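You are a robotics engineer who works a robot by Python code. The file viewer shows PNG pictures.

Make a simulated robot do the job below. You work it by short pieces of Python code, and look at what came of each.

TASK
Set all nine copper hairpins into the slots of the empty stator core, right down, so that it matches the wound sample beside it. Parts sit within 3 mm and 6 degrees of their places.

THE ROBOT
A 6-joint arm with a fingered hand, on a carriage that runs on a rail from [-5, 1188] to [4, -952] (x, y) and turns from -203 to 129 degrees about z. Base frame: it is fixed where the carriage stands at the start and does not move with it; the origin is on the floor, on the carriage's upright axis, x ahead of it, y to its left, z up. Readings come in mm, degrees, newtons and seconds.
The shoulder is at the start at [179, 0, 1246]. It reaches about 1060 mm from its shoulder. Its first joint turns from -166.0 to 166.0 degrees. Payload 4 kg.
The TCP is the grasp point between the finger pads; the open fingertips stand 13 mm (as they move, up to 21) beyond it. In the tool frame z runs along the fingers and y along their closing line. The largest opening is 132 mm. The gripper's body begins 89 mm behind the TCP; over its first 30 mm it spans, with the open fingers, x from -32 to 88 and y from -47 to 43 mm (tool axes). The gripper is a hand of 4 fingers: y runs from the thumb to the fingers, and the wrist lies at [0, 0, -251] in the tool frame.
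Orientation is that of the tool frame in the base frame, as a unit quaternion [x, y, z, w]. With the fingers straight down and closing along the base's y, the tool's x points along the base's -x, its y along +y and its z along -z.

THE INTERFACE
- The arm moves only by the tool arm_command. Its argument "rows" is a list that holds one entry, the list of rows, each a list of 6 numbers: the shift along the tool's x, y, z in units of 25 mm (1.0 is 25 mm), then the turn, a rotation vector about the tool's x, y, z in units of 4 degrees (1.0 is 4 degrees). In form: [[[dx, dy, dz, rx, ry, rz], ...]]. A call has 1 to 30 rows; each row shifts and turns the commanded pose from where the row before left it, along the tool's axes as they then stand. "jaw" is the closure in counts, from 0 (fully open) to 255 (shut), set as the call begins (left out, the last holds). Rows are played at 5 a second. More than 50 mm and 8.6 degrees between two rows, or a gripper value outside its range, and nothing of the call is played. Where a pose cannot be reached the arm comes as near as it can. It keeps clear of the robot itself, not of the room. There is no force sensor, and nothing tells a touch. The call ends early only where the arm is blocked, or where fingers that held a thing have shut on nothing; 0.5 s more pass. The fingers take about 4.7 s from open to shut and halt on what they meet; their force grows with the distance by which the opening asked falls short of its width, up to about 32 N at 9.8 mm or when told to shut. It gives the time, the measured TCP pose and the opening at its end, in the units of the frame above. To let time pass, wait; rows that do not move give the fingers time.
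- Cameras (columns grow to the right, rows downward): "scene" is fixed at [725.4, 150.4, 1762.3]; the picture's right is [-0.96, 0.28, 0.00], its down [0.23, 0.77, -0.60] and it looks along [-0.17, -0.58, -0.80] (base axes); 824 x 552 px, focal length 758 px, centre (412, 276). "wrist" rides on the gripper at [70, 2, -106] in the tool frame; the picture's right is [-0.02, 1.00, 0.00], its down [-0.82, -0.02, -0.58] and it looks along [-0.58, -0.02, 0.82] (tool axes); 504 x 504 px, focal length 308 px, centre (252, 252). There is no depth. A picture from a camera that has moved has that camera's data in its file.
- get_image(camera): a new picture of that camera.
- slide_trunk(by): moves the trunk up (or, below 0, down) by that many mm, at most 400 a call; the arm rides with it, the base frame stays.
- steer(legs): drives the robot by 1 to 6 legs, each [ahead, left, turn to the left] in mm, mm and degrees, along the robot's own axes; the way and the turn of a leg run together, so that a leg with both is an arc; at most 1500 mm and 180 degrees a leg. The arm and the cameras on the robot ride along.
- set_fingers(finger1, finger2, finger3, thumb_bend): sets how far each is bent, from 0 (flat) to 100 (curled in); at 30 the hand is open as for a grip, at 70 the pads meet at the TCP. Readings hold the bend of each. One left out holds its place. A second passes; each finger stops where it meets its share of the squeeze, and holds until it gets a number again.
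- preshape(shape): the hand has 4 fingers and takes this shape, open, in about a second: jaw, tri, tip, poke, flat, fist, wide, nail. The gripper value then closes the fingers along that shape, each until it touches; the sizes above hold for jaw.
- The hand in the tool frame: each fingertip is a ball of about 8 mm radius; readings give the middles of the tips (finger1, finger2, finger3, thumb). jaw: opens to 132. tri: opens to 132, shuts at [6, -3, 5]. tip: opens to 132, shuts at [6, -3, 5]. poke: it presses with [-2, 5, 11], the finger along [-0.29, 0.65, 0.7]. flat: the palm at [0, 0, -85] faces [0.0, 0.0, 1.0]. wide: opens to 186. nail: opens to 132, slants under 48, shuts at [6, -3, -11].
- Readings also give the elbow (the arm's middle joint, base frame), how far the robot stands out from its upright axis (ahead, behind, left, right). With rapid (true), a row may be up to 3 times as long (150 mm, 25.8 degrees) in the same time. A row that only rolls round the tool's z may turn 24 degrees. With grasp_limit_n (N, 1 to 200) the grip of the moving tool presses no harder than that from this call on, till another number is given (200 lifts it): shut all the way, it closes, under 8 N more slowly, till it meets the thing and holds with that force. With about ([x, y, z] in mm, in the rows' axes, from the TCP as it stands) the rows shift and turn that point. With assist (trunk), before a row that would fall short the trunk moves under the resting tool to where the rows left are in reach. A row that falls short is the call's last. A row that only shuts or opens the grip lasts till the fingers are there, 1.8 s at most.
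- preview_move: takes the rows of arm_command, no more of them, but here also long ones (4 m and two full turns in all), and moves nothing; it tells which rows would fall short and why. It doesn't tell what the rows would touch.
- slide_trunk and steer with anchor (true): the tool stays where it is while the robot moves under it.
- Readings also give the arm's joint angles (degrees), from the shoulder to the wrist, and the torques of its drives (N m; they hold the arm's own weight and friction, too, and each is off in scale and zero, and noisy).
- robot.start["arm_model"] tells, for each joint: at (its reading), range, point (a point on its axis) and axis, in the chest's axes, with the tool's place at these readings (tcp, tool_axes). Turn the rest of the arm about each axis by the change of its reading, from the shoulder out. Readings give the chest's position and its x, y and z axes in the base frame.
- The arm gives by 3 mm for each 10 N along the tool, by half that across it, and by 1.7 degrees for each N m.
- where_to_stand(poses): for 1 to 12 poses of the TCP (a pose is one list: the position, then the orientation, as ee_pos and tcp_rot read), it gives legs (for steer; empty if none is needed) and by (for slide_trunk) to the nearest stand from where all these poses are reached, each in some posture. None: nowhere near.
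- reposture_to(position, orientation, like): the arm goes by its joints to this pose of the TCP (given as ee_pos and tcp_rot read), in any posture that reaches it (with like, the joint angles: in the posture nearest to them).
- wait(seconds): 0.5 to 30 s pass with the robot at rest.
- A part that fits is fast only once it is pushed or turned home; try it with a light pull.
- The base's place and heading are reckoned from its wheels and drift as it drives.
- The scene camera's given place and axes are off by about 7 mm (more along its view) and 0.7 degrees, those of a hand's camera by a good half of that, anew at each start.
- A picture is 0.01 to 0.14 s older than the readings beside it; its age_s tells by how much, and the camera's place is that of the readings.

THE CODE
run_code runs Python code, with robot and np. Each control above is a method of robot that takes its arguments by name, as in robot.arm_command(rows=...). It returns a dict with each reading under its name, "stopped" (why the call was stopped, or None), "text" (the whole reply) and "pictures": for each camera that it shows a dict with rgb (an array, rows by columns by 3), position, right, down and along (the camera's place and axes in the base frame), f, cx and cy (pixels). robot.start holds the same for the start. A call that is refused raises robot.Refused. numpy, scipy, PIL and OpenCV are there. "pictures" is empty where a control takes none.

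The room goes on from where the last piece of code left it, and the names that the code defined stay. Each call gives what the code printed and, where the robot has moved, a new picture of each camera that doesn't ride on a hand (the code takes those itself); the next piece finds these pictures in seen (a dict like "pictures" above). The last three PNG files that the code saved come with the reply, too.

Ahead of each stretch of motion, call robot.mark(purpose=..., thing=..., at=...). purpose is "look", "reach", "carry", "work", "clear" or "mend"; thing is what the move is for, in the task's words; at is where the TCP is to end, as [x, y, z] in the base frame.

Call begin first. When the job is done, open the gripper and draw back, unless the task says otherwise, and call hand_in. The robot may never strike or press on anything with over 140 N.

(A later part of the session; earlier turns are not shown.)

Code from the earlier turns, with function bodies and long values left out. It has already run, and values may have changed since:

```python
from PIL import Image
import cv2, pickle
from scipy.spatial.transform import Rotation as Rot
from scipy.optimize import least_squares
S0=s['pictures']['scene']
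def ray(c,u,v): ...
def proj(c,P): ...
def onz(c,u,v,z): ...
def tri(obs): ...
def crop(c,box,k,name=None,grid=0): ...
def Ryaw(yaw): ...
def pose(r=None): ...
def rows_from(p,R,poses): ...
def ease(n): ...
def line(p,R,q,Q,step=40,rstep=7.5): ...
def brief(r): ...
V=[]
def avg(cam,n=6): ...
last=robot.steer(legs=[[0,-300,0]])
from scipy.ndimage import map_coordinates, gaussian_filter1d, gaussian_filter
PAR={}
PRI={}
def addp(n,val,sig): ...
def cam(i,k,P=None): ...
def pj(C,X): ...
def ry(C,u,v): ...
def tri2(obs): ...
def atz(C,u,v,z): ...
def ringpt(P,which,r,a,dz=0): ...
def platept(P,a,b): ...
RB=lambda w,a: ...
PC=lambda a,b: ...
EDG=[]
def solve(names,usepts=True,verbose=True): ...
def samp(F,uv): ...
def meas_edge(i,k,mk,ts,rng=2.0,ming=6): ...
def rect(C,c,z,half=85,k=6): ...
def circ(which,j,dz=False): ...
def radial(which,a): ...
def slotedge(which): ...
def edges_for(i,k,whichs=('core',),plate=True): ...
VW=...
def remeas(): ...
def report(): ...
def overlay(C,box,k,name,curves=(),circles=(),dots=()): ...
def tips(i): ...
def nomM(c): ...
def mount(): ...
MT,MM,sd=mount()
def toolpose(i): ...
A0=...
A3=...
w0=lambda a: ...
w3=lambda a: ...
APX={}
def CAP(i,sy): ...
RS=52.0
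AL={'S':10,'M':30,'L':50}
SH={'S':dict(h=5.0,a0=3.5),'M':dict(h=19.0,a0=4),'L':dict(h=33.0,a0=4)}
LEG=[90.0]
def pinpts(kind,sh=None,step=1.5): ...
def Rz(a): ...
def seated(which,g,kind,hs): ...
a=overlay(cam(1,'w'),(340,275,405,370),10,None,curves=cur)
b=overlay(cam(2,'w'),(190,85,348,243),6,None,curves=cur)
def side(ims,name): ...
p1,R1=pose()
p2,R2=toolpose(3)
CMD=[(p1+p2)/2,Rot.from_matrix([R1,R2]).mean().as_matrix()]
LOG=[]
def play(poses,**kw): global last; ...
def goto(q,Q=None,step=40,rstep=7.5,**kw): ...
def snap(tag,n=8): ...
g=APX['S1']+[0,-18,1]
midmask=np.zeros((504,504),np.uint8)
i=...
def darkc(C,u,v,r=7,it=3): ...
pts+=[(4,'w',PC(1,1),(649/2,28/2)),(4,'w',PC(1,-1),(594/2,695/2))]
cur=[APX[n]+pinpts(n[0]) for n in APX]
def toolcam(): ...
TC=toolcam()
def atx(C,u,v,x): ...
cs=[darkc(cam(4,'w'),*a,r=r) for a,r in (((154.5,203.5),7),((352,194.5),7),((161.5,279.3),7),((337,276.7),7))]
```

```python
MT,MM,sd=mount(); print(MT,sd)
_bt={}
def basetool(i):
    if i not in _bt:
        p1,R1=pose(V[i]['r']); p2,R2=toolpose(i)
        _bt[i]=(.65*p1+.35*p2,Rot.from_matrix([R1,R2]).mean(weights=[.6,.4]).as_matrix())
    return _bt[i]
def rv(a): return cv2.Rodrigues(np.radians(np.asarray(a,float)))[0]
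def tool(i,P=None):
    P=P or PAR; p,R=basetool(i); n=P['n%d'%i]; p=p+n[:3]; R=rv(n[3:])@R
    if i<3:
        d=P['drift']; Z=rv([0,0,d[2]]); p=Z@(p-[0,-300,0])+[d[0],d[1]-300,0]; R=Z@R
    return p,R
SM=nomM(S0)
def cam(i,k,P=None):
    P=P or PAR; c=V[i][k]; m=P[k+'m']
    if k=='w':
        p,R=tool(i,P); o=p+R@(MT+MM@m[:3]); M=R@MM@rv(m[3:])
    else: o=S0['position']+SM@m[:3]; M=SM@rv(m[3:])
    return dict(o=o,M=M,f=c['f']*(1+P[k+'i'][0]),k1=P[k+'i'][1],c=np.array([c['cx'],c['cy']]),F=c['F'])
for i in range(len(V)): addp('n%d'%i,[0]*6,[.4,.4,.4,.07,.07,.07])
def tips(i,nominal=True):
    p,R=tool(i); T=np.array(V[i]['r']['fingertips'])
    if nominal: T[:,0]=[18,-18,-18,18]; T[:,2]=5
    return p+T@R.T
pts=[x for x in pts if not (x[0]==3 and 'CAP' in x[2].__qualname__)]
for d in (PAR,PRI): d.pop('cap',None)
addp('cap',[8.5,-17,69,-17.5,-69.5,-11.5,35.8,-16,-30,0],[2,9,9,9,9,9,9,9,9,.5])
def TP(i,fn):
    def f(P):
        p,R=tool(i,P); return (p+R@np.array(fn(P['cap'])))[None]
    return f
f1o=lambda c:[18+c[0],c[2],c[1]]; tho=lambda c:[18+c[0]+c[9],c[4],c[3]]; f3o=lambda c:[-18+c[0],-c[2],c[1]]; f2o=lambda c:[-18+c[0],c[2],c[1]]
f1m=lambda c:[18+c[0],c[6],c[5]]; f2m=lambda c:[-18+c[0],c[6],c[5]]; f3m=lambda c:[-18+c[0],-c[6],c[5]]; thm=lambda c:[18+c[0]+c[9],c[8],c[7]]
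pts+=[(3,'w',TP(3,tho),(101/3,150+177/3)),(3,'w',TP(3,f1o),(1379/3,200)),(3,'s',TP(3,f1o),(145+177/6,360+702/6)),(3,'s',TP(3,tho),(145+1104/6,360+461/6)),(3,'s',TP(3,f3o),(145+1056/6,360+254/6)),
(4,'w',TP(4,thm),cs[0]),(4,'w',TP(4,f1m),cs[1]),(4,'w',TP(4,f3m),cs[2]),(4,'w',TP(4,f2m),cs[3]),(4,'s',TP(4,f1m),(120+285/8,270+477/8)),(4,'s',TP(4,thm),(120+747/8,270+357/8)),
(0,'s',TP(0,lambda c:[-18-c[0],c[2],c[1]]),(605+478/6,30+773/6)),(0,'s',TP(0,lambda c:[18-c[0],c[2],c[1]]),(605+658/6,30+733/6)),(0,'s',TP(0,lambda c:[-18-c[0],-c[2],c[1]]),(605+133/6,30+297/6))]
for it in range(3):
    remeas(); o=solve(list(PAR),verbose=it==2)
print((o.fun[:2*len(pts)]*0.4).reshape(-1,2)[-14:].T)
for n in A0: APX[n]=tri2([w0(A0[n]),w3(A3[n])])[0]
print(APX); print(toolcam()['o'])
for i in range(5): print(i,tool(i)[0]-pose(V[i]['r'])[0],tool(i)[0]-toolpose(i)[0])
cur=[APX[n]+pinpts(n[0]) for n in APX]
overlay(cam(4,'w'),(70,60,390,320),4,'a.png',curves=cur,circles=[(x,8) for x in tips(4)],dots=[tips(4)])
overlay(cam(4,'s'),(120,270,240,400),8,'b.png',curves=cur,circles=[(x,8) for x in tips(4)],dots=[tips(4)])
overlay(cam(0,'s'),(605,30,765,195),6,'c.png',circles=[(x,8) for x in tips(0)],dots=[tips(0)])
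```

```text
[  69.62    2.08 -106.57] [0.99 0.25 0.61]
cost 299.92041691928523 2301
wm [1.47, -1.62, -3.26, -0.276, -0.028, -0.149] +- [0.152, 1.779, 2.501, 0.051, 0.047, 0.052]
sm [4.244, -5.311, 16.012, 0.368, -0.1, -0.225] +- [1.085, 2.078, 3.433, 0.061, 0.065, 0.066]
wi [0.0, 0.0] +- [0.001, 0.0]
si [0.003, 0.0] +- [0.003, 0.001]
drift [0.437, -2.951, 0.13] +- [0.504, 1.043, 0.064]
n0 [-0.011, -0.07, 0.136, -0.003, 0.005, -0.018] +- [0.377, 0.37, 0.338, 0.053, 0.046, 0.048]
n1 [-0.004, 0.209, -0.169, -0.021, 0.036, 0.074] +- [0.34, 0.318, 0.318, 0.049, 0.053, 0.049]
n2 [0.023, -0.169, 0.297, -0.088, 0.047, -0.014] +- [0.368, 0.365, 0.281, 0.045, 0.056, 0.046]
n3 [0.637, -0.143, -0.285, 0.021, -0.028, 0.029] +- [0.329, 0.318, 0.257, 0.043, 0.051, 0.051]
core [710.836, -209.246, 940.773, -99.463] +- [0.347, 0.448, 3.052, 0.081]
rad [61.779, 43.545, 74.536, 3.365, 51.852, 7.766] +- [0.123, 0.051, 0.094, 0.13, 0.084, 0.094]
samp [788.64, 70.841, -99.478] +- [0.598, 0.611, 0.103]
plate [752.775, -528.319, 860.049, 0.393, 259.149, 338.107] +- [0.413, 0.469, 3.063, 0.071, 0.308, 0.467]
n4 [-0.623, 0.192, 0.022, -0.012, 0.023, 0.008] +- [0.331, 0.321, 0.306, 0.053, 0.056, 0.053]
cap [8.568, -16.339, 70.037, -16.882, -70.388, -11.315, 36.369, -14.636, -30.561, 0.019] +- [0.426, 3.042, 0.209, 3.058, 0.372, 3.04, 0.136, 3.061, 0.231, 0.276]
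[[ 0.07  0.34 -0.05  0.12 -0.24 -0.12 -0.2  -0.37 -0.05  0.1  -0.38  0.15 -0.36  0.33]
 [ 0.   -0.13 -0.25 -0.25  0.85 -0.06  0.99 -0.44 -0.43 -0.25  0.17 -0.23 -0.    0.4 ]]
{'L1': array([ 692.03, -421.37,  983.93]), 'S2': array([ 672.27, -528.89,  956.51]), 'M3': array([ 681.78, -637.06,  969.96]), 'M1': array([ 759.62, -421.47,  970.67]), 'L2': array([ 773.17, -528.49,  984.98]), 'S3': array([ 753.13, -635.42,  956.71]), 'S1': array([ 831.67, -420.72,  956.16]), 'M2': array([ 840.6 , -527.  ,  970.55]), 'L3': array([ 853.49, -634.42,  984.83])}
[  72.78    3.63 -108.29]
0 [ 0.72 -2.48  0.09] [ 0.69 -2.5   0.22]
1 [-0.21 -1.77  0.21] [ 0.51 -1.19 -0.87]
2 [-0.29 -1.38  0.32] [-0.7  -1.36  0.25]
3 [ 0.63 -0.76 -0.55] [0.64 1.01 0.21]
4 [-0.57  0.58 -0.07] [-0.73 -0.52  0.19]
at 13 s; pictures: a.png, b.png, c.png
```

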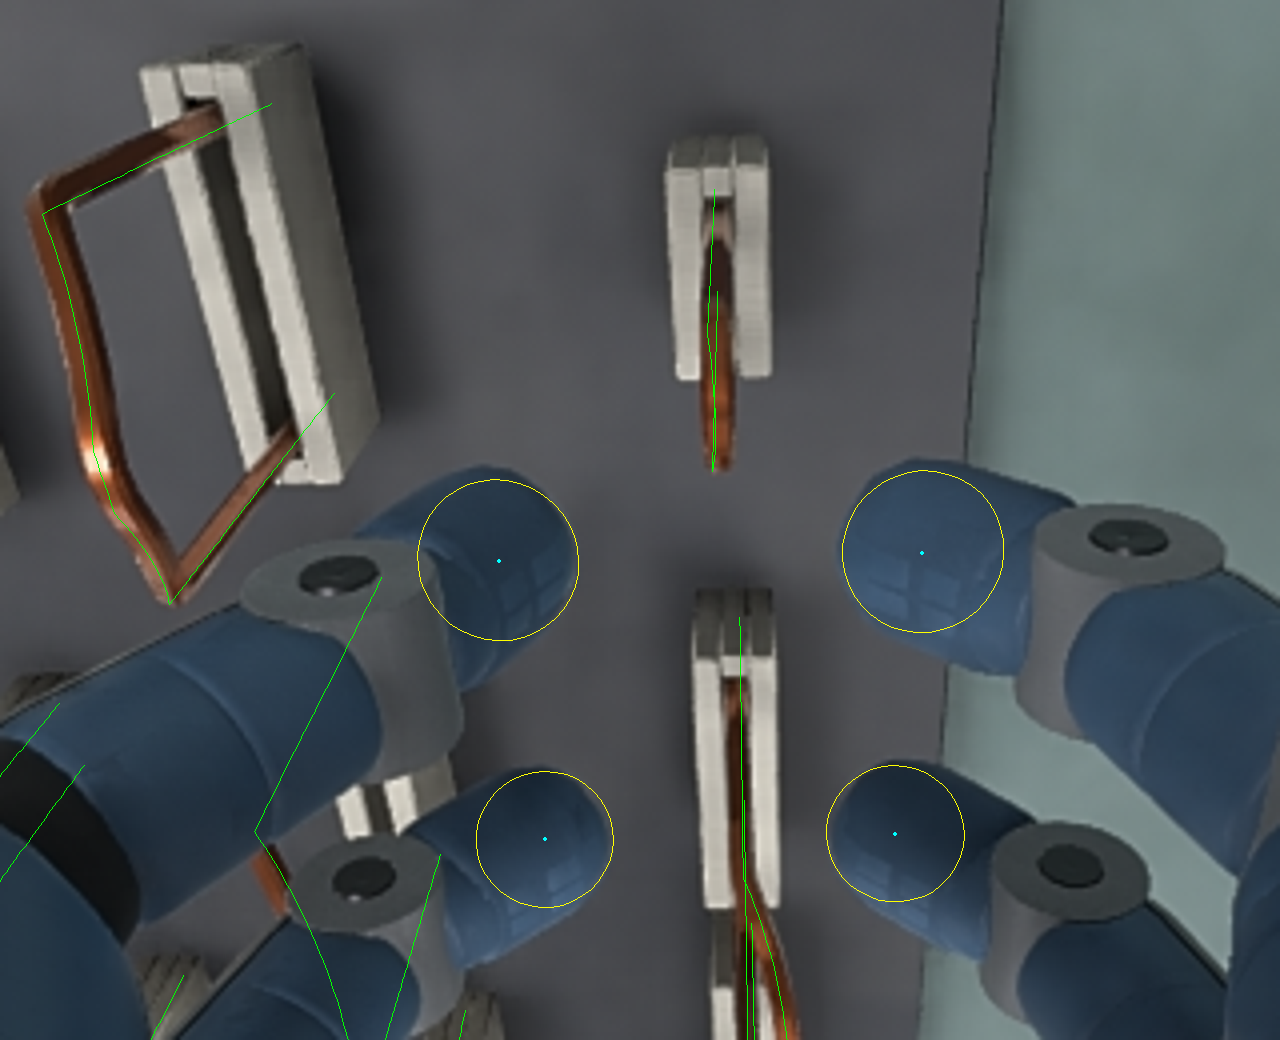

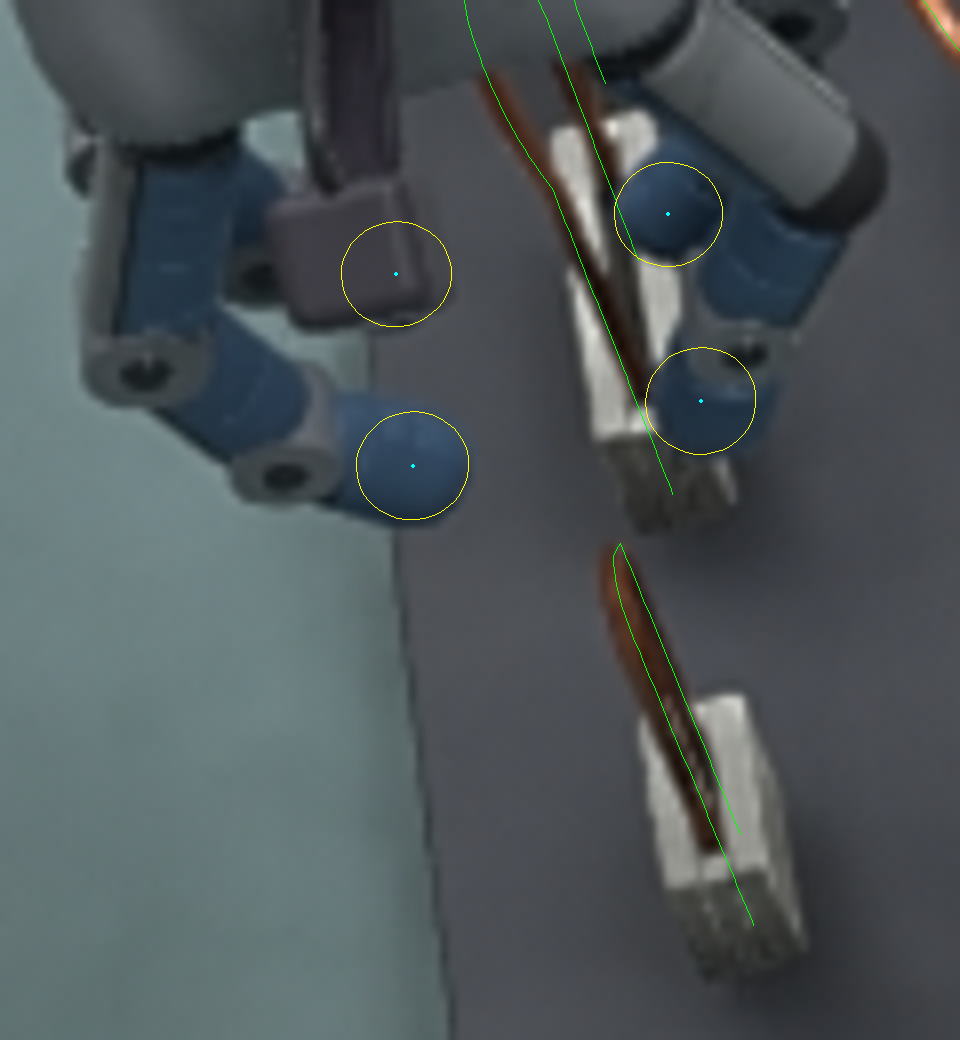

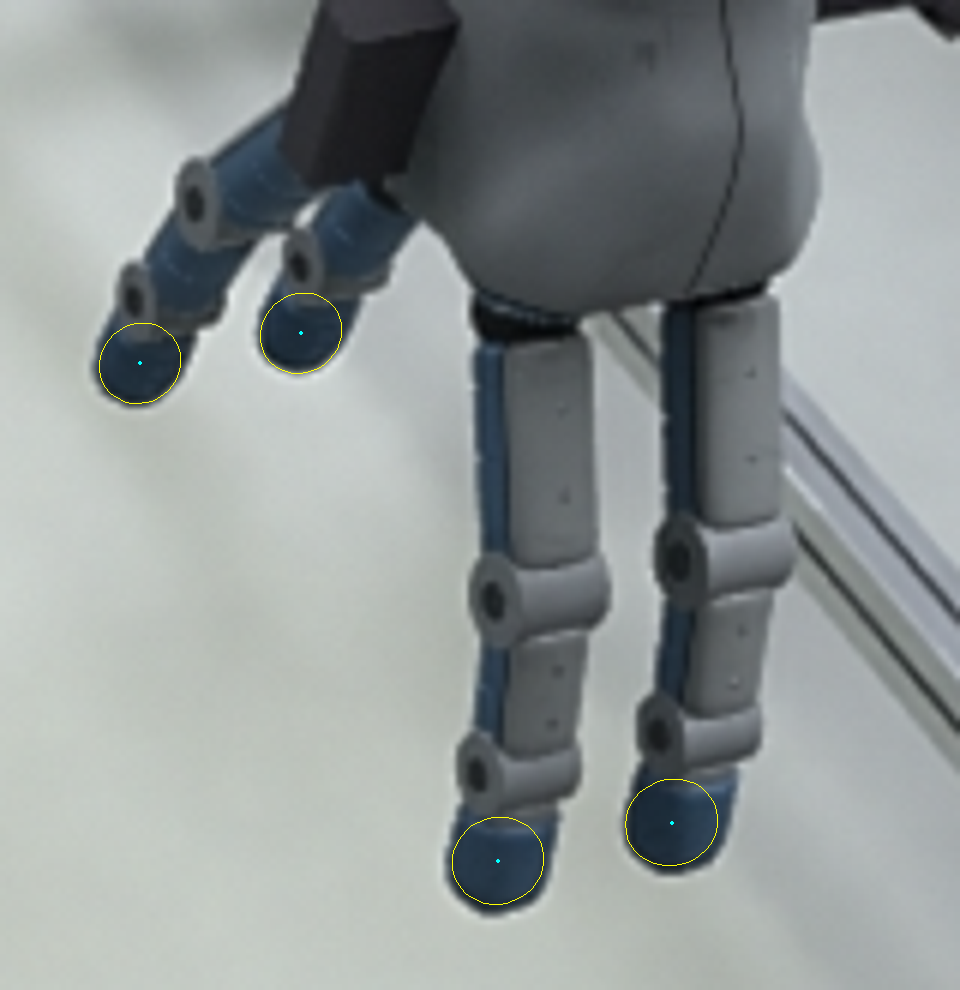

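```python
WR=1.9
def pinmodel(kind,t,sh=None):
    # t in [-1,1] crown; beyond: legs, |t|-1 in units of 100 mm below the shoulder
    sh=sh or SH[kind]; al=AL[kind]; t=np.asarray(t,float); a=np.clip(t,-1,1)*al
    z=-sh['h']*np.clip((np.abs(a)-sh['a0'])/(al-sh['a0']),0,1)-100*np.clip(np.abs(t)-1,0,9)
    return np.stack([RS*(np.cos(np.radians(a))-1),RS*np.sin(np.radians(a)),z],-1)
def pinw(kind,x,t,sh=None): return x[:3]+pinmodel(kind,t,sh)@(rv([0,0,x[5]])@rv([x[3],x[4],0])).T
def tsamples(kind,leg):
    n={'S':12,'M':30,'L':50}[kind]; l=1+np.arange(3,leg,2.)/100
    return np.r_[-l[::-1],np.linspace(-.97,.97,n),l]
def finger_caps(i):
    p,R=tool(i); out=[]
    for (x,y,z),x0 in zip(V[i]['r']['fingertips'],[18,-18,-18,18]):
        sg=np.sign(y); a=abs(y); u=(a-21)/53; th=(x0>0 and y<0)
        J=[(a,5),((30.5+40*u,-14.6) if th else (36.3+34*u,-11.3-5*u)),((48+17*u,-40) if th else (55+12*u,-35)),(42,-85)]
        J=[p+R@np.array([x0,sg*j[0],j[1]]) for j in J]
        out+=[(J[0],J[1],10),(J[1],J[2],11.5),(J[2],J[3],14)]
    return out
def hand_caps(i):
    p,R=tool(i); f=lambda *a:p+R@np.array(a,float)
    return [(f(0,-22,-112),f(0,22,-112),40),(f(0,0,-130),f(0,0,-250),45),(f(78,2,-118),f(40,2,-140),19),(f(0,0,-251),f(0,0,-252),62),(f(0,0,-251),np.array(V[i]['r']['elbow']),50),(f(-55,0,-110),f(-45,0,-130),18)]
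def occluded(C,X,caps):
    occ=np.zeros(len(X),bool); D=X-C['o']; L=np.linalg.norm(D,axis=1); D=D/L[:,None]
    for a,b,r in caps:
        for u in np.linspace(0,1,int(np.linalg.norm(b-a)/r*3)+2):
            q=a+(b-a)*u-C['o']; s=np.clip(D@q,0,L); occ|=np.linalg.norm(q-D*s[:,None],axis=1)<r
    return occ
def wire_meas(i,k,kind,x,ts,others=(),rng=2.5,C=None):
    C=C or cam(i,k); X=pinw(kind,x,ts); uv=pj(C,X); t=pj(C,pinw(kind,x,ts+.01))-pj(C,pinw(kind,x,ts-.01))
    dep=(X-C['o'])@C['M'][:,2]; fore=np.linalg.norm(t,axis=1)*dep/C['f']/np.linalg.norm(pinw(kind,x,ts+.01)-pinw(kind,x,ts-.01),axis=1)
    t/=np.linalg.norm(t,axis=1,keepdims=True); n=np.stack([-t[:,1],t[:,0]],1); r=WR*C['f']/dep
    H,W=C['F'].shape[:2]; ok=(uv[:,0]>8)&(uv[:,0]<W-8)&(uv[:,1]>8)&(uv[:,1]<(445 if k=='w' else H-8))&(fore>.15)&(dep>30)
    ok&=~occluded(C,X,finger_caps(i)+(hand_caps(i) if k=='s' else []))
    d2=np.linalg.norm(uv[:,None]-uv[None],axis=2); d3=np.linalg.norm(X[:,None]-X[None],axis=2)
    sameleg=(ts[:,None]*ts[None]>1)&(np.abs(ts[:,None])>1)&(np.abs(ts[None])>1)
    ok&=~((d2<2*r[:,None]+.7)&(d3>15)&~sameleg).any(1)
    for O in others: ok&=np.linalg.norm(uv[:,None]-pj(C,O)[None],axis=2).min(1)>2*r+1
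    if ok.sum()<2: return None
    uv,n,r,ts=uv[ok],n[ok],r[ok],ts[ok]
    ss=np.arange(-rng-r.max()-3,rng+r.max()+3,.125); pr=samp(C['F'],uv[:,None]+ss[None,:,None]*n[:,None])
    G=np.sqrt(np.linalg.norm(gaussian_filter1d(pr,3,axis=1,order=1),axis=2)*8+1)
    cu=np.clip((pr[...,0]-pr[...,2])/(pr.sum(2)+40),-.03,.15)/.15
    ds=np.arange(-rng,rng+.01,.0625); out=[];good=[]
    for j in range(len(ts)):
        f=lambda A,o:np.interp(ds+o,ss,A[j])
        sc=sum(f(G,-r[j]*m)+f(G,r[j]*m) for m in (.9,1,1.1))/3+1.5*(f(cu,-.6*r[j])+f(cu,.6*r[j])-f(cu,-r[j]-1.5)-f(cu,r[j]+1.5))
        b=sc.argmax(); out.append(ds[b]); good.append(0<b<len(ds)-1 and sc[b]>7)
    good=np.array(good); out=np.array(out)
    if good.sum()<2: return None
    return C,ts[good],(uv+out[:,None]*n)[good],n[good]
def wres(kind,x,M,sh=None):
    r=[]
    for C,ts,uv,n in M:
        e=((pj(C,pinw(kind,x,ts,sh))-uv)*n).sum(1); r.append(np.sign(e)*.5*np.sqrt(np.log1p((e/.5)**2))/.6)
    return np.concatenate(r)
def fitpin(kind,x0,views,leg,sig,others=(),rngs=(3,2,1.5),prior=None,extra=None):
    x=np.array(x0,float); prior=x.copy() if prior is None else np.array(prior,float)
    for rng in rngs:
        M=[m for m in (wire_meas(i,k,kind,x,tsamples(kind,leg),others,rng*(1 if k=='s' or rng<=2 else 1.5)) for i,k in views) if m]
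        o=least_squares(lambda y:np.r_[wres(kind,y,M),(y-prior)/sig,extra(y) if extra else []],x); x=o.x
    return x,np.sqrt(np.diag(np.linalg.inv(o.jac.T@o.jac))),M
PIN={n:np.r_[APX[n],0,.4,.4] for n in APX}; MS={}
rackviews=[(0,'w'),(3,'w'),(4,'w'),(2,'s')]
for it in range(2):
    for n in PIN:
        oth=[pinw(m[0],PIN[m],tsamples(m[0],58)) for m in PIN if m!=n]
        PIN[n],sd,MS[n]=fitpin(n[0],PIN[n],rackviews,55,np.array([2,2,2,.5,1,1.]),oth,rngs=(2,1.5))
        if it: print(n,PIN[n],sd,[len(m[1]) for m in MS[n]])
    for kd in 'SML':
        ns=[n for n in PIN if n[0]==kd]
        o=least_squares(lambda y:np.concatenate([np.r_[wres(kd,y[2+6*j:8+6*j],MS[n],dict(h=y[0],a0=y[1])),(y[2+6*j:8+6*j]-PIN[n])/[2,2,2,.5,1,1]] for j,n in enumerate(ns)]+[(y[:2]-[SH[kd]['h'],SH[kd]['a0']])/2]),np.r_[SH[kd]['h'],SH[kd]['a0'],np.concatenate([PIN[n] for n in ns])])
        SH[kd]=dict(h=o.x[0],a0=o.x[1])
        for j,n in enumerate(ns): PIN[n]=o.x[2+6*j:8+6*j]
print(SH); print(PIN)
def tfull(leg): return np.r_[-1-leg/100,np.linspace(-1,1,61),1+leg/100]
cur=[pinw(n[0],PIN[n],tfull(58)) for n in PIN]
overlay(cam(4,'w'),(70,60,300,230),6,'a.png',curves=cur)
```

```text
L1 [ 692.82 -421.64  985.5     0.6     0.86   -0.19] [0.16 0.3  0.27 0.26 0.17 0.14] [76, 52, 17, 97]
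S2 [ 672.53 -529.03  956.04   -0.34   -1.64   -0.99] [0.35 0.27 0.68 0.39 0.49 0.83] [60, 22, 9]
M3 [ 682.07 -636.88  969.75    0.32    0.71    0.3 ] [0.31 0.34 0.32 0.38 0.36 0.26] [70, 51, 35]
M1 [ 760.09 -420.15  970.44   -0.41    0.75    0.29] [0.12 0.18 0.21 0.25 0.18 0.15] [52, 26, 62, 76]
L2 [ 773.28 -529.08  985.21    0.52    0.91    0.63] [0.18 0.33 0.23 0.32 0.23 0.19] [73, 27, 96]
S3 [ 753.96 -636.08  954.98   -0.09   -0.17    0.83] [0.17 0.29 0.45 0.41 0.27 0.49] [40, 8, 59, 8]
S1 [ 832.63 -420.24  955.17   -0.06    0.62   -1.64] [0.17 0.31 0.39 0.41 0.33 0.65] [34, 14, 27, 16]
M2 [ 840.74 -528.23  970.05    0.45    0.68    0.53] [0.12 0.32 0.25 0.39 0.16 0.16] [54, 57, 43, 82]
L3 [ 853.49 -635.12  985.22   -0.17    0.64    0.45] [0.14 0.29 0.17 0.27 0.16 0.1 ] [82, 79, 72, 99]
{'S': {'h': np.float64(6.168999756990254), 'a0': np.float64(3.3907434430552255)}, 'M': {'h': np.float64(18.560775493508164), 'a0': np.float64(4.0354915226994175)}, 'L': {'h': np.float64(32.161658227032966), 'a0': np.float64(3.97234901868967)}}
{'L1': array([ 692.82, -421.65,  985.39,    0.61,    0.86,   -0.19]), 'S2': array([ 672.51, -528.98,  956.11,   -0.43,   -1.68,   -0.93]), 'M3': array([ 682.08, -636.9 ,  969.7 ,    0.34,    0.73,    0.3 ]), 'M1': array([ 760.09, -420.14,  970.4 ,   -0.44,    0.75,    0.28]), 'L2': array([ 773.29, -529.11,  985.12,    0.56,    0.92,    0.64]), 'S3': array([ 753.95, -636.08,  955.14,   -0.09,   -0.18,    0.83]), 'S1': array([ 832.66, -420.25,  955.24,   -0.07,    0.72,   -1.84]), 'M2': array([ 840.75, -528.29,  969.99,    0.54,    0.69,    0.52]), 'L3': array([ 853.5 , -635.14,  985.12,   -0.15,    0.64,    0.45])}
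at 13 s; pictures: a.png
```

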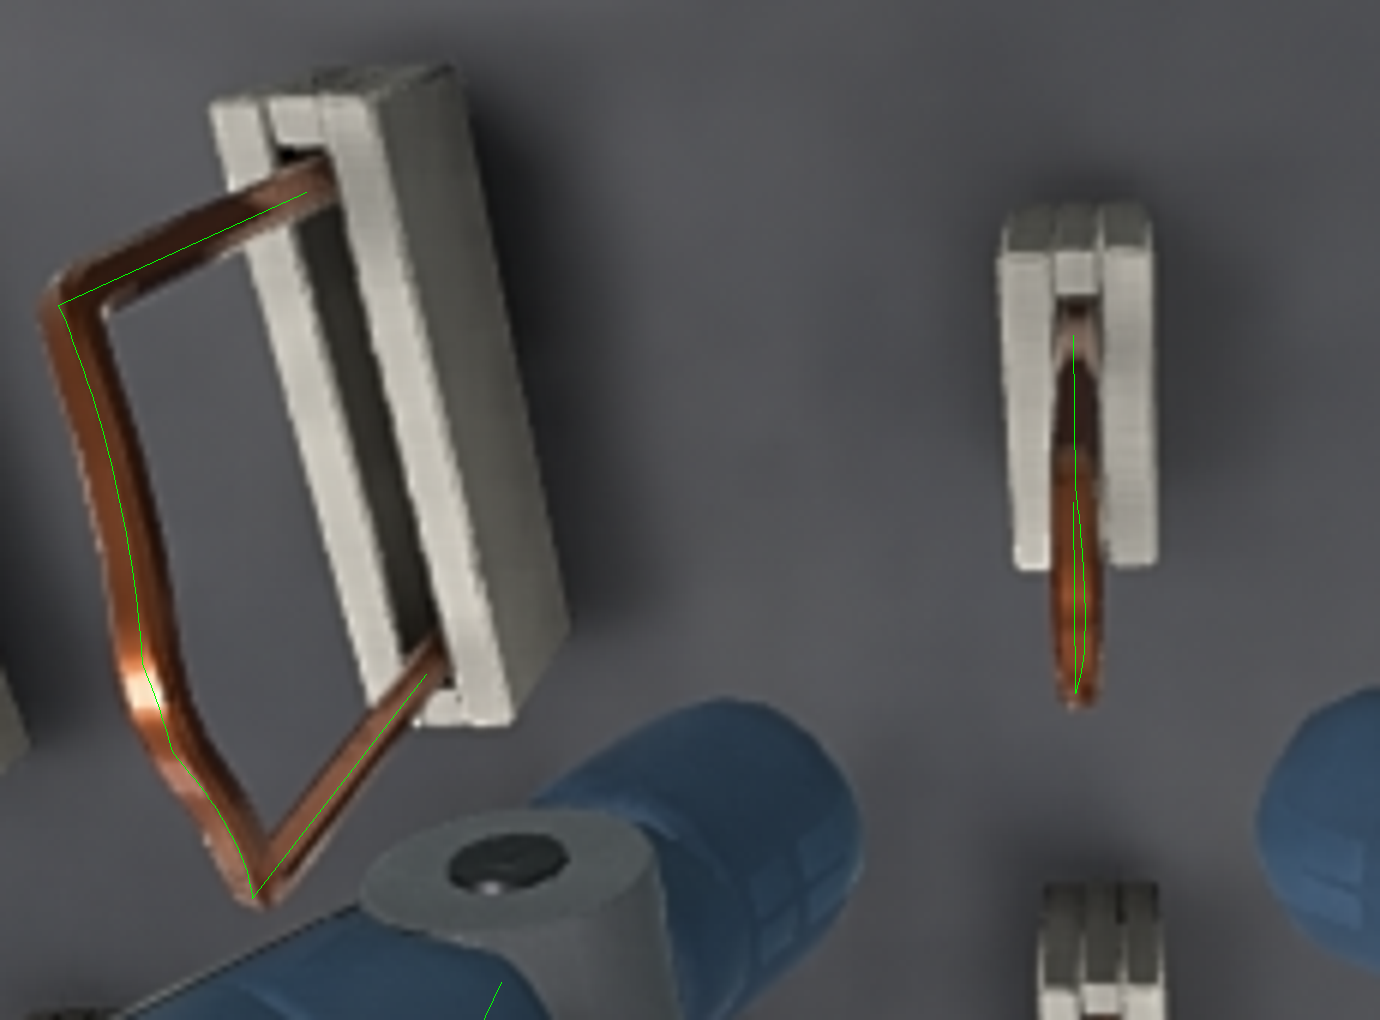

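```python
GB=np.array([-18,0,5.])
def anchor(i): CMD[0],CMD[1]=tool(i)
anchor(4)
Q=Ryaw(90.3); g=np.array([832.4,-420.3,955.3])-Q@GB
robot.mark(purpose='reach',thing='small copper hairpin',at=g.round(1).tolist())
goto(g,Q,step=16)
i=snap('S1 at')
def capmask(i,extra=()):
    C=cam(i,'w'); m=np.zeros((504,504),np.uint8); m[445:]=1
    for a,b,r in finger_caps(i)+list(extra):
        for u in np.linspace(0,1,max(12,int(np.linalg.norm(b-a)/r*2))):
            X=a+(b-a)*u; dep=(X-C['o'])@C['M'][:,2]
            if dep>15:
                uv=pj(C,X)[0]; k=np.linalg.norm(X-C['o'])/dep
                cv2.circle(m,(int(uv[0]),int(uv[1])),int(r*C['f']/dep*k**.5+4),1,-1)
    return m
def locate(i,extra=(),**kw):
    global EDG
    V[i]['wmask']=capmask(i,extra); VW[i,'w']=kw; keep=list(EDG)
    for it in range(4):
        EDG[:]=edges_for(i,'w',**kw); solve(['n%d'%i],usepts=False,verbose=it==3)
    report(); EDG[:]=keep
    p,R=tool(i); print('tool',p,'-cmd',p-V[i]['cmd'][0],np.degrees(Rot.from_matrix(R@V[i]['cmd'][1].T).as_rotvec()))
locate(i)
cur=[pinw(n[0],PIN[n],tfull(58)) for n in PIN]
overlay(cam(i,'w'),(0,0,504,504),2,'a.png',curves=cur,circles=[(x,8) for x in tips(i)],dots=[tips(i)])
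overlay(cam(i,'w'),(180,150,320,310),7,'b.png',curves=cur,circles=[(x,8) for x in tips(i)],dots=[tips(i),PIN['S1'][:3]])
```

```text
t 14.1 pos [ 832.1 -402.2  960.9] yaw 90.24 z [ 0.08 -0.08] grip 26.2 stop None j [9.0, 55.1, 0.0, 81.0, -0.1, 43.8, -9.3]
   read-cmd [-0.21  0.1   0.6 ] [-0.08 -0.08 -0.06] tips [[18.0, 21.4, 5.0], [-17.9, 20.6, 4.6], [-17.5, -20.5, 4.5], [18.8, -21.2, 5.6]]
view 5 camtool-cmd [-0.26 -1.21  0.28] [-0.04 -0.21 -0.11]
cost 7.182677787226179 53
n5 [-0.227, 0.01, -0.07, -0.011, 0.021, 0.068] +- [0.251, 0.465, 0.381, 0.062, 0.073, 0.062]
5 w py-1 23 -0.05 0.26 | 5 w px1 24 0.02 0.40 | 
tool [ 831.85 -402.65  960.72] -cmd [-0.45 -0.35  0.42] [-0.08 -0.11 -0.01]
at 14 s; pictures: scene, a.png, b.png
```

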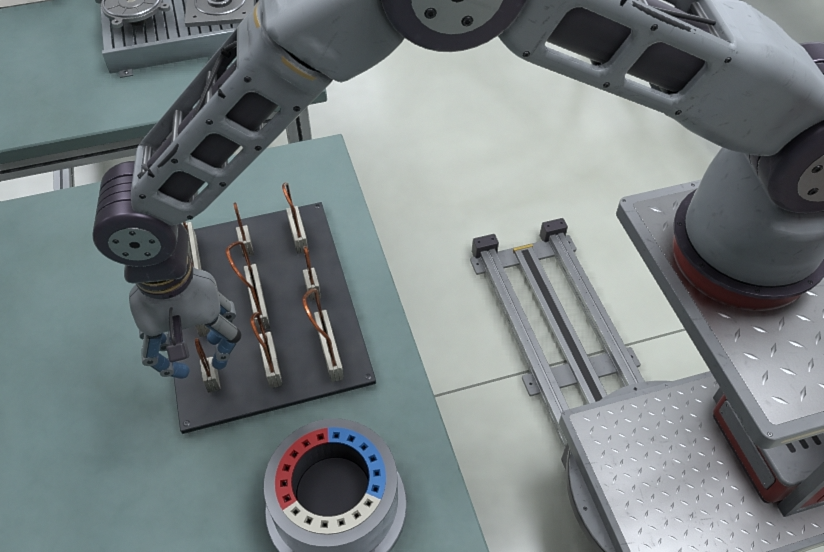

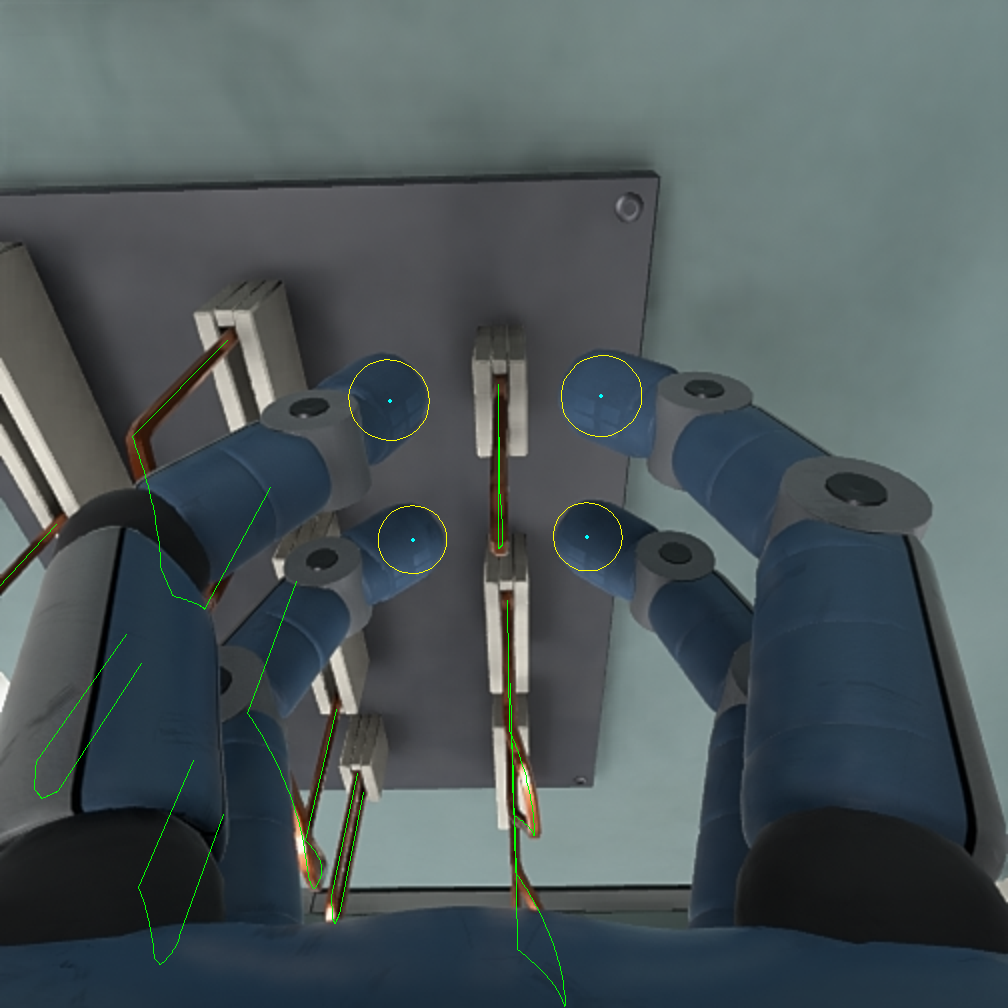

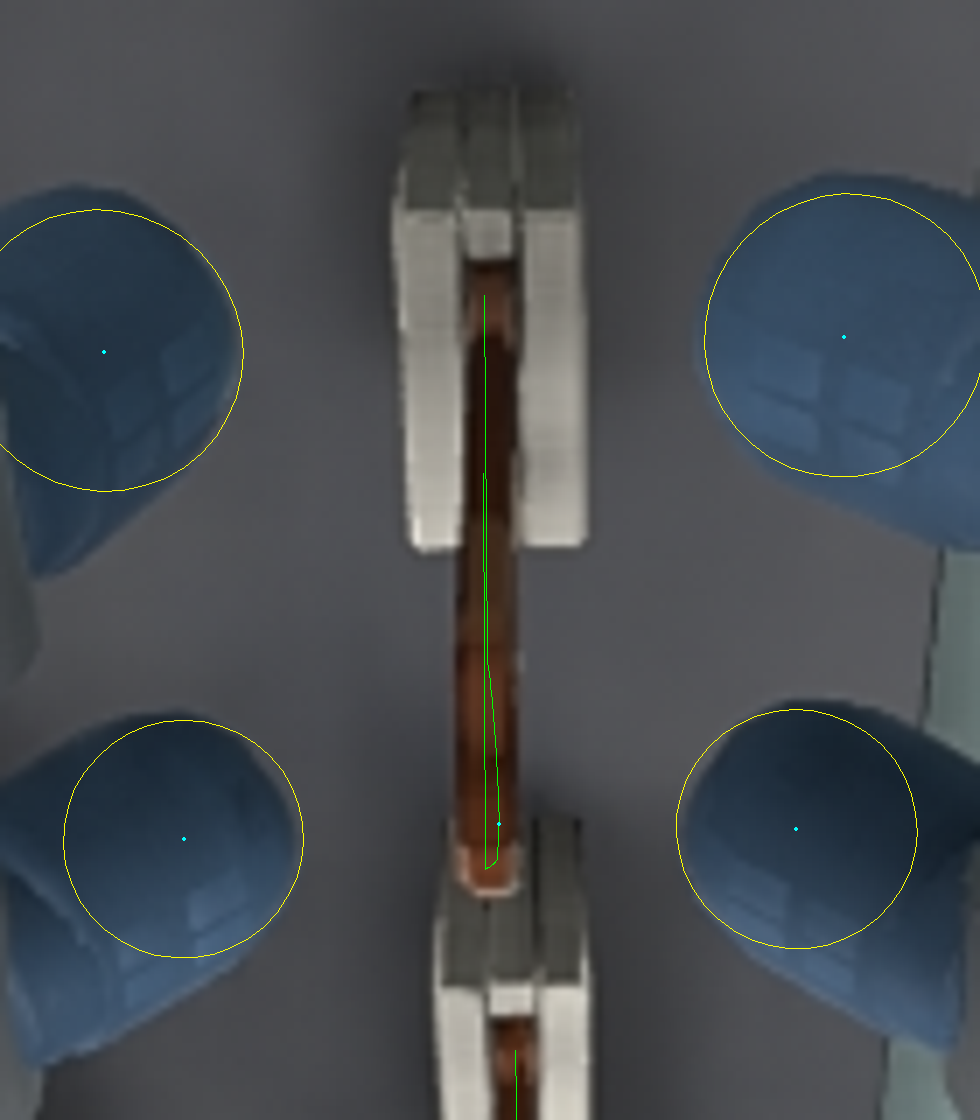

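```python
WR=2.05
def fingers(**kw):
    global last
    last=robot.set_fingers(**kw); brief(last); print('   bend',last['bend'],'tips',last['fingertips']); return last
print(last['bend'])
r=fingers(finger2=73,finger3=73); print(r['text'])
i=snap('S1 grip'); locate(i)
overlay(cam(i,'w'),(180,150,320,310),7,'b.png',circles=[(x,8) for x in tips(i,False)],dots=[tips(i,False),PIN['S1'][:3]])
```

```text
[62.0, 62.0, 62.0, 62.0]
t 15.2 pos [ 832.4 -402.8  961.9] yaw 90.24 z [0.16 0.  ] grip 27.2 stop None j [9.0, 55.1, 0.0, 81.0, -0.2, 43.9, -9.2]
   bend [62.0, 71.0, 71.0, 62.0] tips [[18.0, 21.4, 5.0], [-18.2, 7.3, 3.6], [-18.1, -6.4, 3.7], [18.8, -21.2, 5.6]]
time: 15.2
ee_pos: [832.4, -402.8, 961.9]
tcp_rot: [0.706, 0.709, 0.001, 0.001]
grip_width: 27.2
shape: fingers
bend: [62.0, 71.0, 71.0, 62.0]
fingertips: [[18.0, 21.4, 5.0], [-18.2, 7.3, 3.6], [-18.1, -6.4, 3.7], [18.8, -21.2, 5.6]]
joint angles: [9.0, 55.1, 0.0, 81.0, -0.2, 43.9, -9.2]
joint torques: [-0.54, -21.12, -0.01, -5.21, -0.11, -0.01, 0.06]
elbow: [543.7, -353.8, 1456.0]
trunk travel left (down, up): [-560.0, 68.0]
robot x, y, heading: [1.2, -295.7, -0.1]
stands out: [891.0, 300.0, 1717.0, 885.0]
chest position: [180.0, -296.6, 1245.6]
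chest axes: [[1.0, -0.0014, 0.0], [0.0014, 1.0, 0.0], [0.0, 0.0, 1.0]]
view 6 camtool-cmd [-0.51 -0.16  1.54] [-0.18 -0.23  0.15]
cost 5.355293714225485 50
n6 [-0.205, 0.094, -0.213, 0.014, 0.002, 0.05] +- [0.214, 0.465, 0.38, 0.062, 0.073, 0.052]
6 w py-1 21 0.02 0.22 | 6 w px1 23 -0.03 0.27 | 
tool [ 831.98 -402.59  961.67] -cmd [-0.32 -0.29  1.37] [-0.06 -0.19  0.08]
at 15 s; pictures: scene, b.png
```

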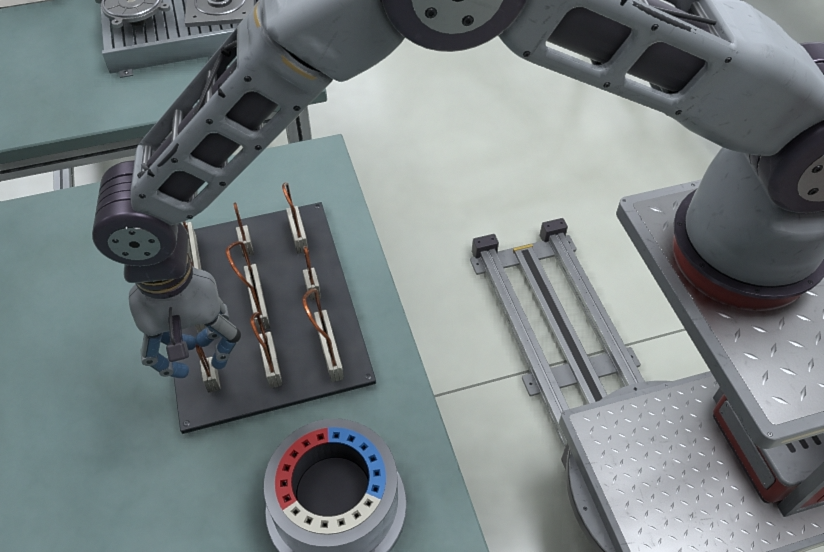

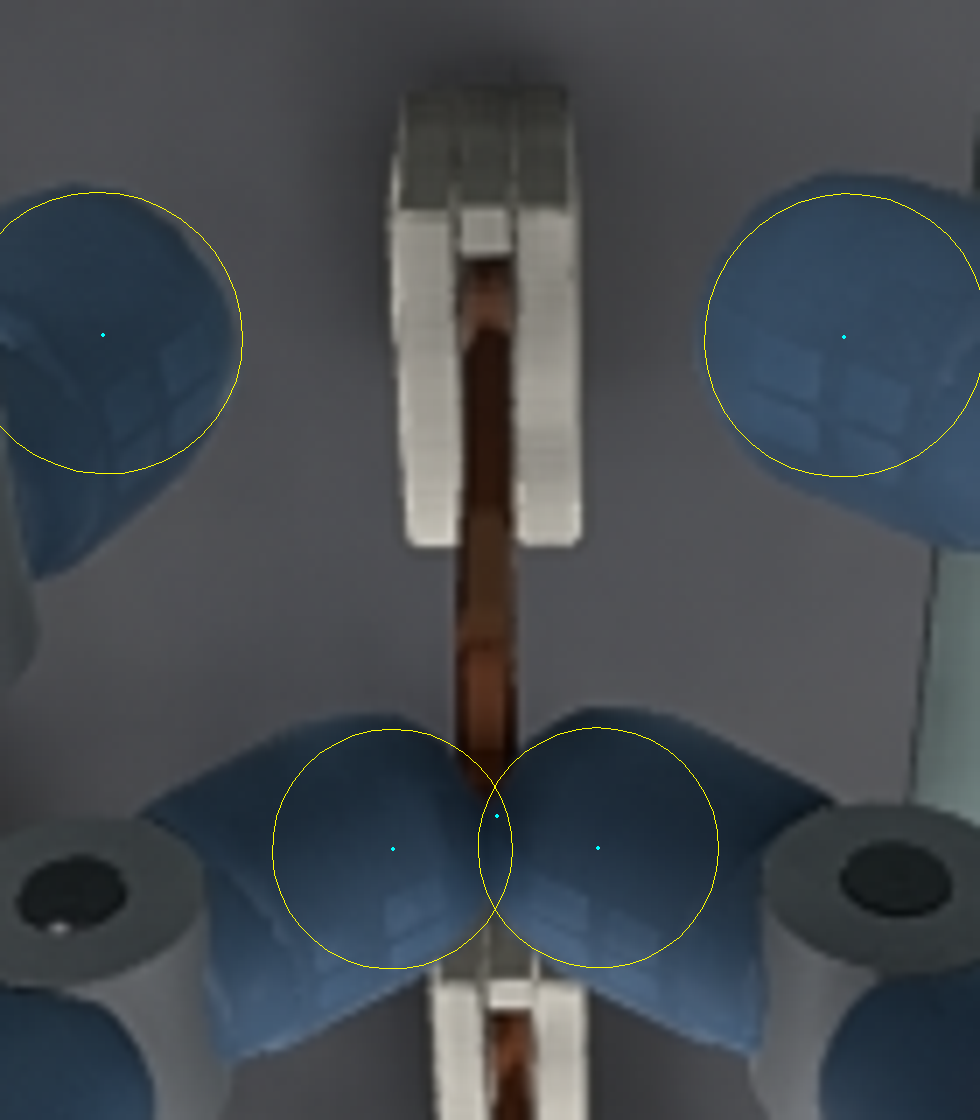

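```python
robot.mark(purpose='carry',thing='small copper hairpin',at=(CMD[0]+[0,0,12]).round(1).tolist())
goto(CMD[0]+[0,0,12],step=6)
print(last['bend'],last['shape'])
i=snap('S1 lift'); locate(i)
side([crop(V[j]['w'],(225,150,275,300),7) for j in (5,6,7)],'a.png')
side([crop(V[j]['s'],(165,310,235,400),7) for j in (5,6,7)],'b.png')
```

```text
t 16.1 pos [ 830.2 -403.1  972.3] yaw 90.24 z [0.16 0.  ] grip 27.2 stop None j [9.1, 53.9, 0.0, 81.4, -0.1, 44.7, -9.4]
   read-cmd [-2.11 -0.8   0.  ] [ 0.   -0.16 -0.06] tips [[18.0, 21.4, 5.0], [-18.0, 6.7, 4.3], [-18.2, -6.2, 3.7], [18.8, -21.2, 5.6]]
[62.0, 71.0, 71.0, 62.0] fingers
view 7 camtool-cmd [-1.25 -0.46  0.81] [-0.23 -0.15 -0.02]
cost 6.128236486647749 49
n7 [0.391, -0.091, 0.238, -0.039, -0.026, 0.063] +- [0.22, 0.462, 0.385, 0.062, 0.073, 0.056]
7 w py-1 19 0.05 0.18 | 7 w px1 24 0.15 0.31 | 
tool [ 830.89 -403.07  972.82] -cmd [-1.42 -0.77  0.52] [-0.13 -0.19  0.02]
at 17 s; pictures: scene, a.png, b.png
```

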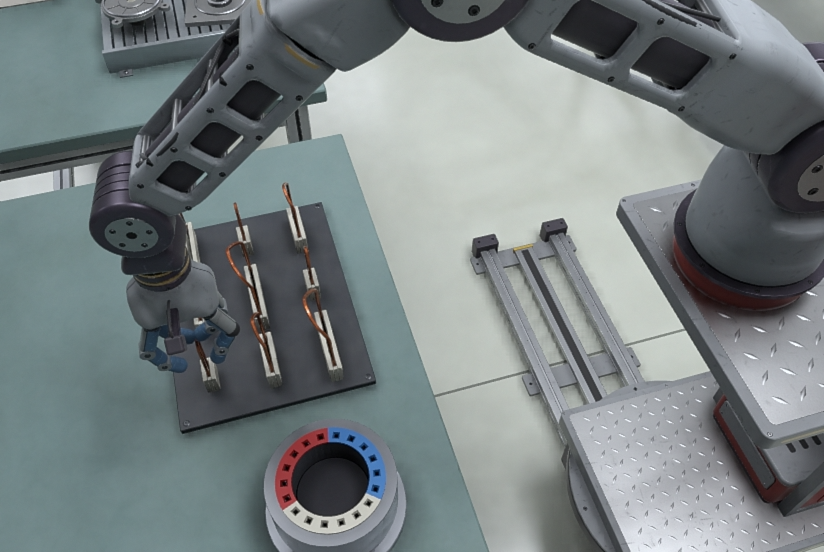

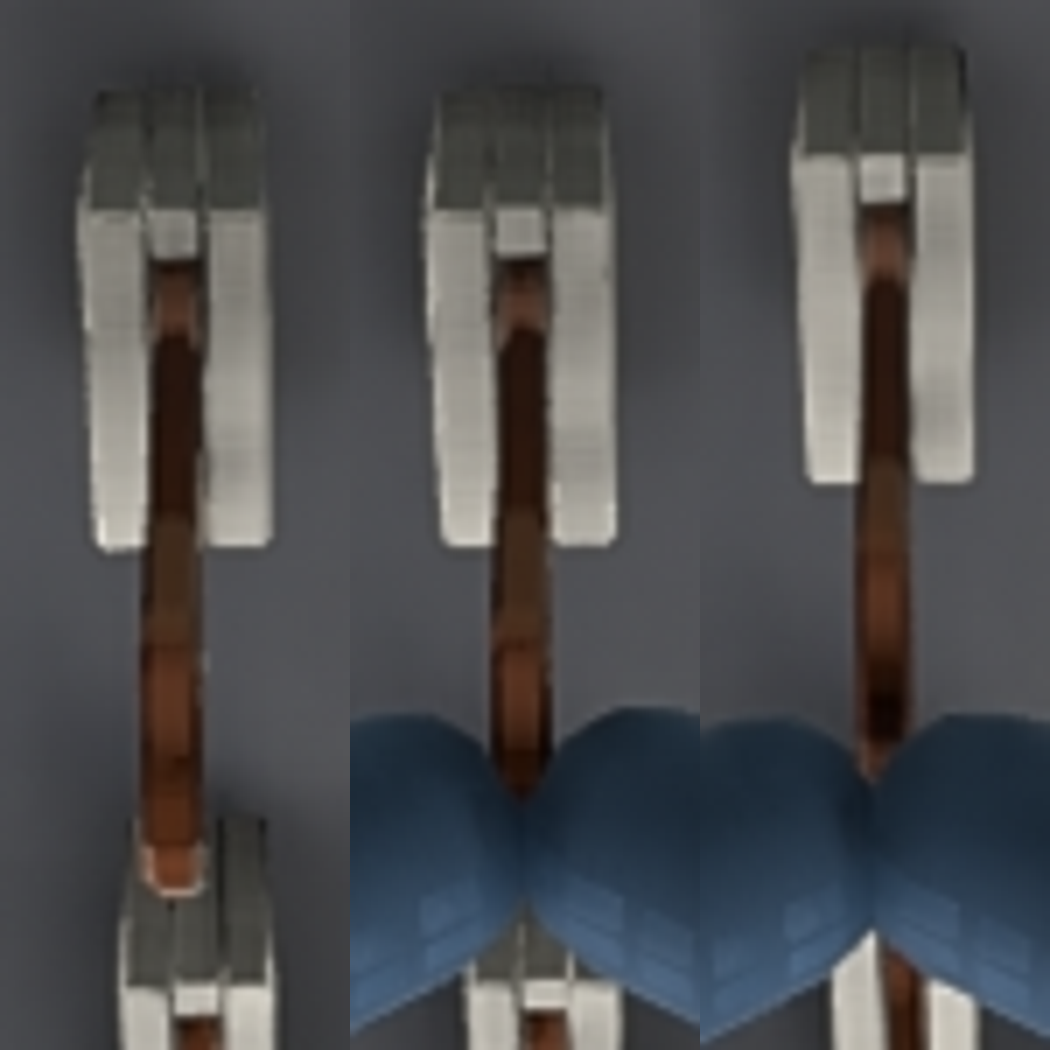

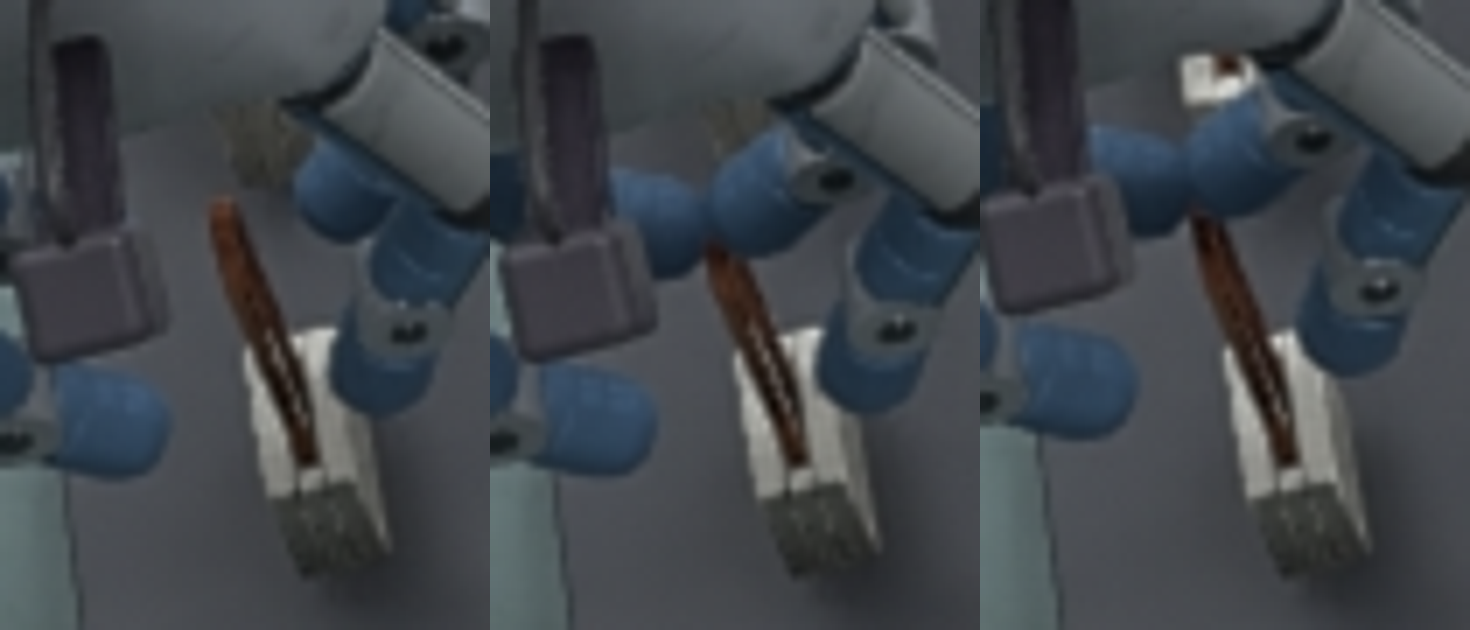

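```python
# holder tops as further calibration features
HN=list(PIN); GRID={'L1':(-1,1),'S2':(-1,0),'M3':(-1,-1),'M1':(0,1),'L2':(0,0),'S3':(0,-1),'S1':(1,1),'M2':(1,0),'L3':(1,-1)}
c4=lambda x,y:(cam(4,'w'),70+x/6,60+y/6); c5=lambda x,y:(cam(5,'w'),180+x/7,150+y/7); c7=lambda x,y:(cam(7,'w'),225+(x-700)/7,150+y/7)
print('holder',tri2([c4(999,253),c5(396,209),c7(793,156)]),tri2([c4(1159,566),c5(587,545),c7(975,482)]))
print('near shoulder',tri2([c4(1077,449),c5(488,647),c7(884,548)]))
print('far end',tri2([c4(1077,708),c5(487,891)]))
overlay(cam(3,'w'),(0,150,504,330),3,'a.png',circles=[(x,8) for x in tips(3)],dots=[tips(3)])
def enh(C,box,k,g=.55):
    return crop((255*(np.clip(C['F'],0,255)/255)**g).astype(np.uint8),box,k)
side([enh(V[4]['w'],(238,120,262,190),14),enh(V[5]['w'],(238,220,262,290),14),enh(V[6]['w'],(238,220,262,290),14),enh(V[7]['w'],(238,210,262,280),14)],'b.png')
cur=[pinw(n[0],PIN[n],tfull(58)) for n in PIN]
side([overlay(cam(0,'w'),b,16,None,curves=cur) for b in ((188,345,218,395),(138,370,168,420),(247,390,277,440))],'c.png')
```

```text
holder (array([ 823.75, -402.59,  892.58]), [[0.1, 0.0], [-0.3, 0.3], [0.2, -0.4]]) (array([ 840.42, -436.28,  893.16]), [[-0.2, 0.1], [-0.1, 0.3], [0.2, -0.4]])
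near shoulder (array([ 832.19, -406.61,  954.46]), [[-0.4, 0.1], [-0.1, 0.4], [0.5, -0.4]])
far end (array([ 831.61, -430.01,  950.62]), [[-0.0, 0.0], [0.0, -0.0]])
at 17 s; pictures: a.png, b.png, c.png
```

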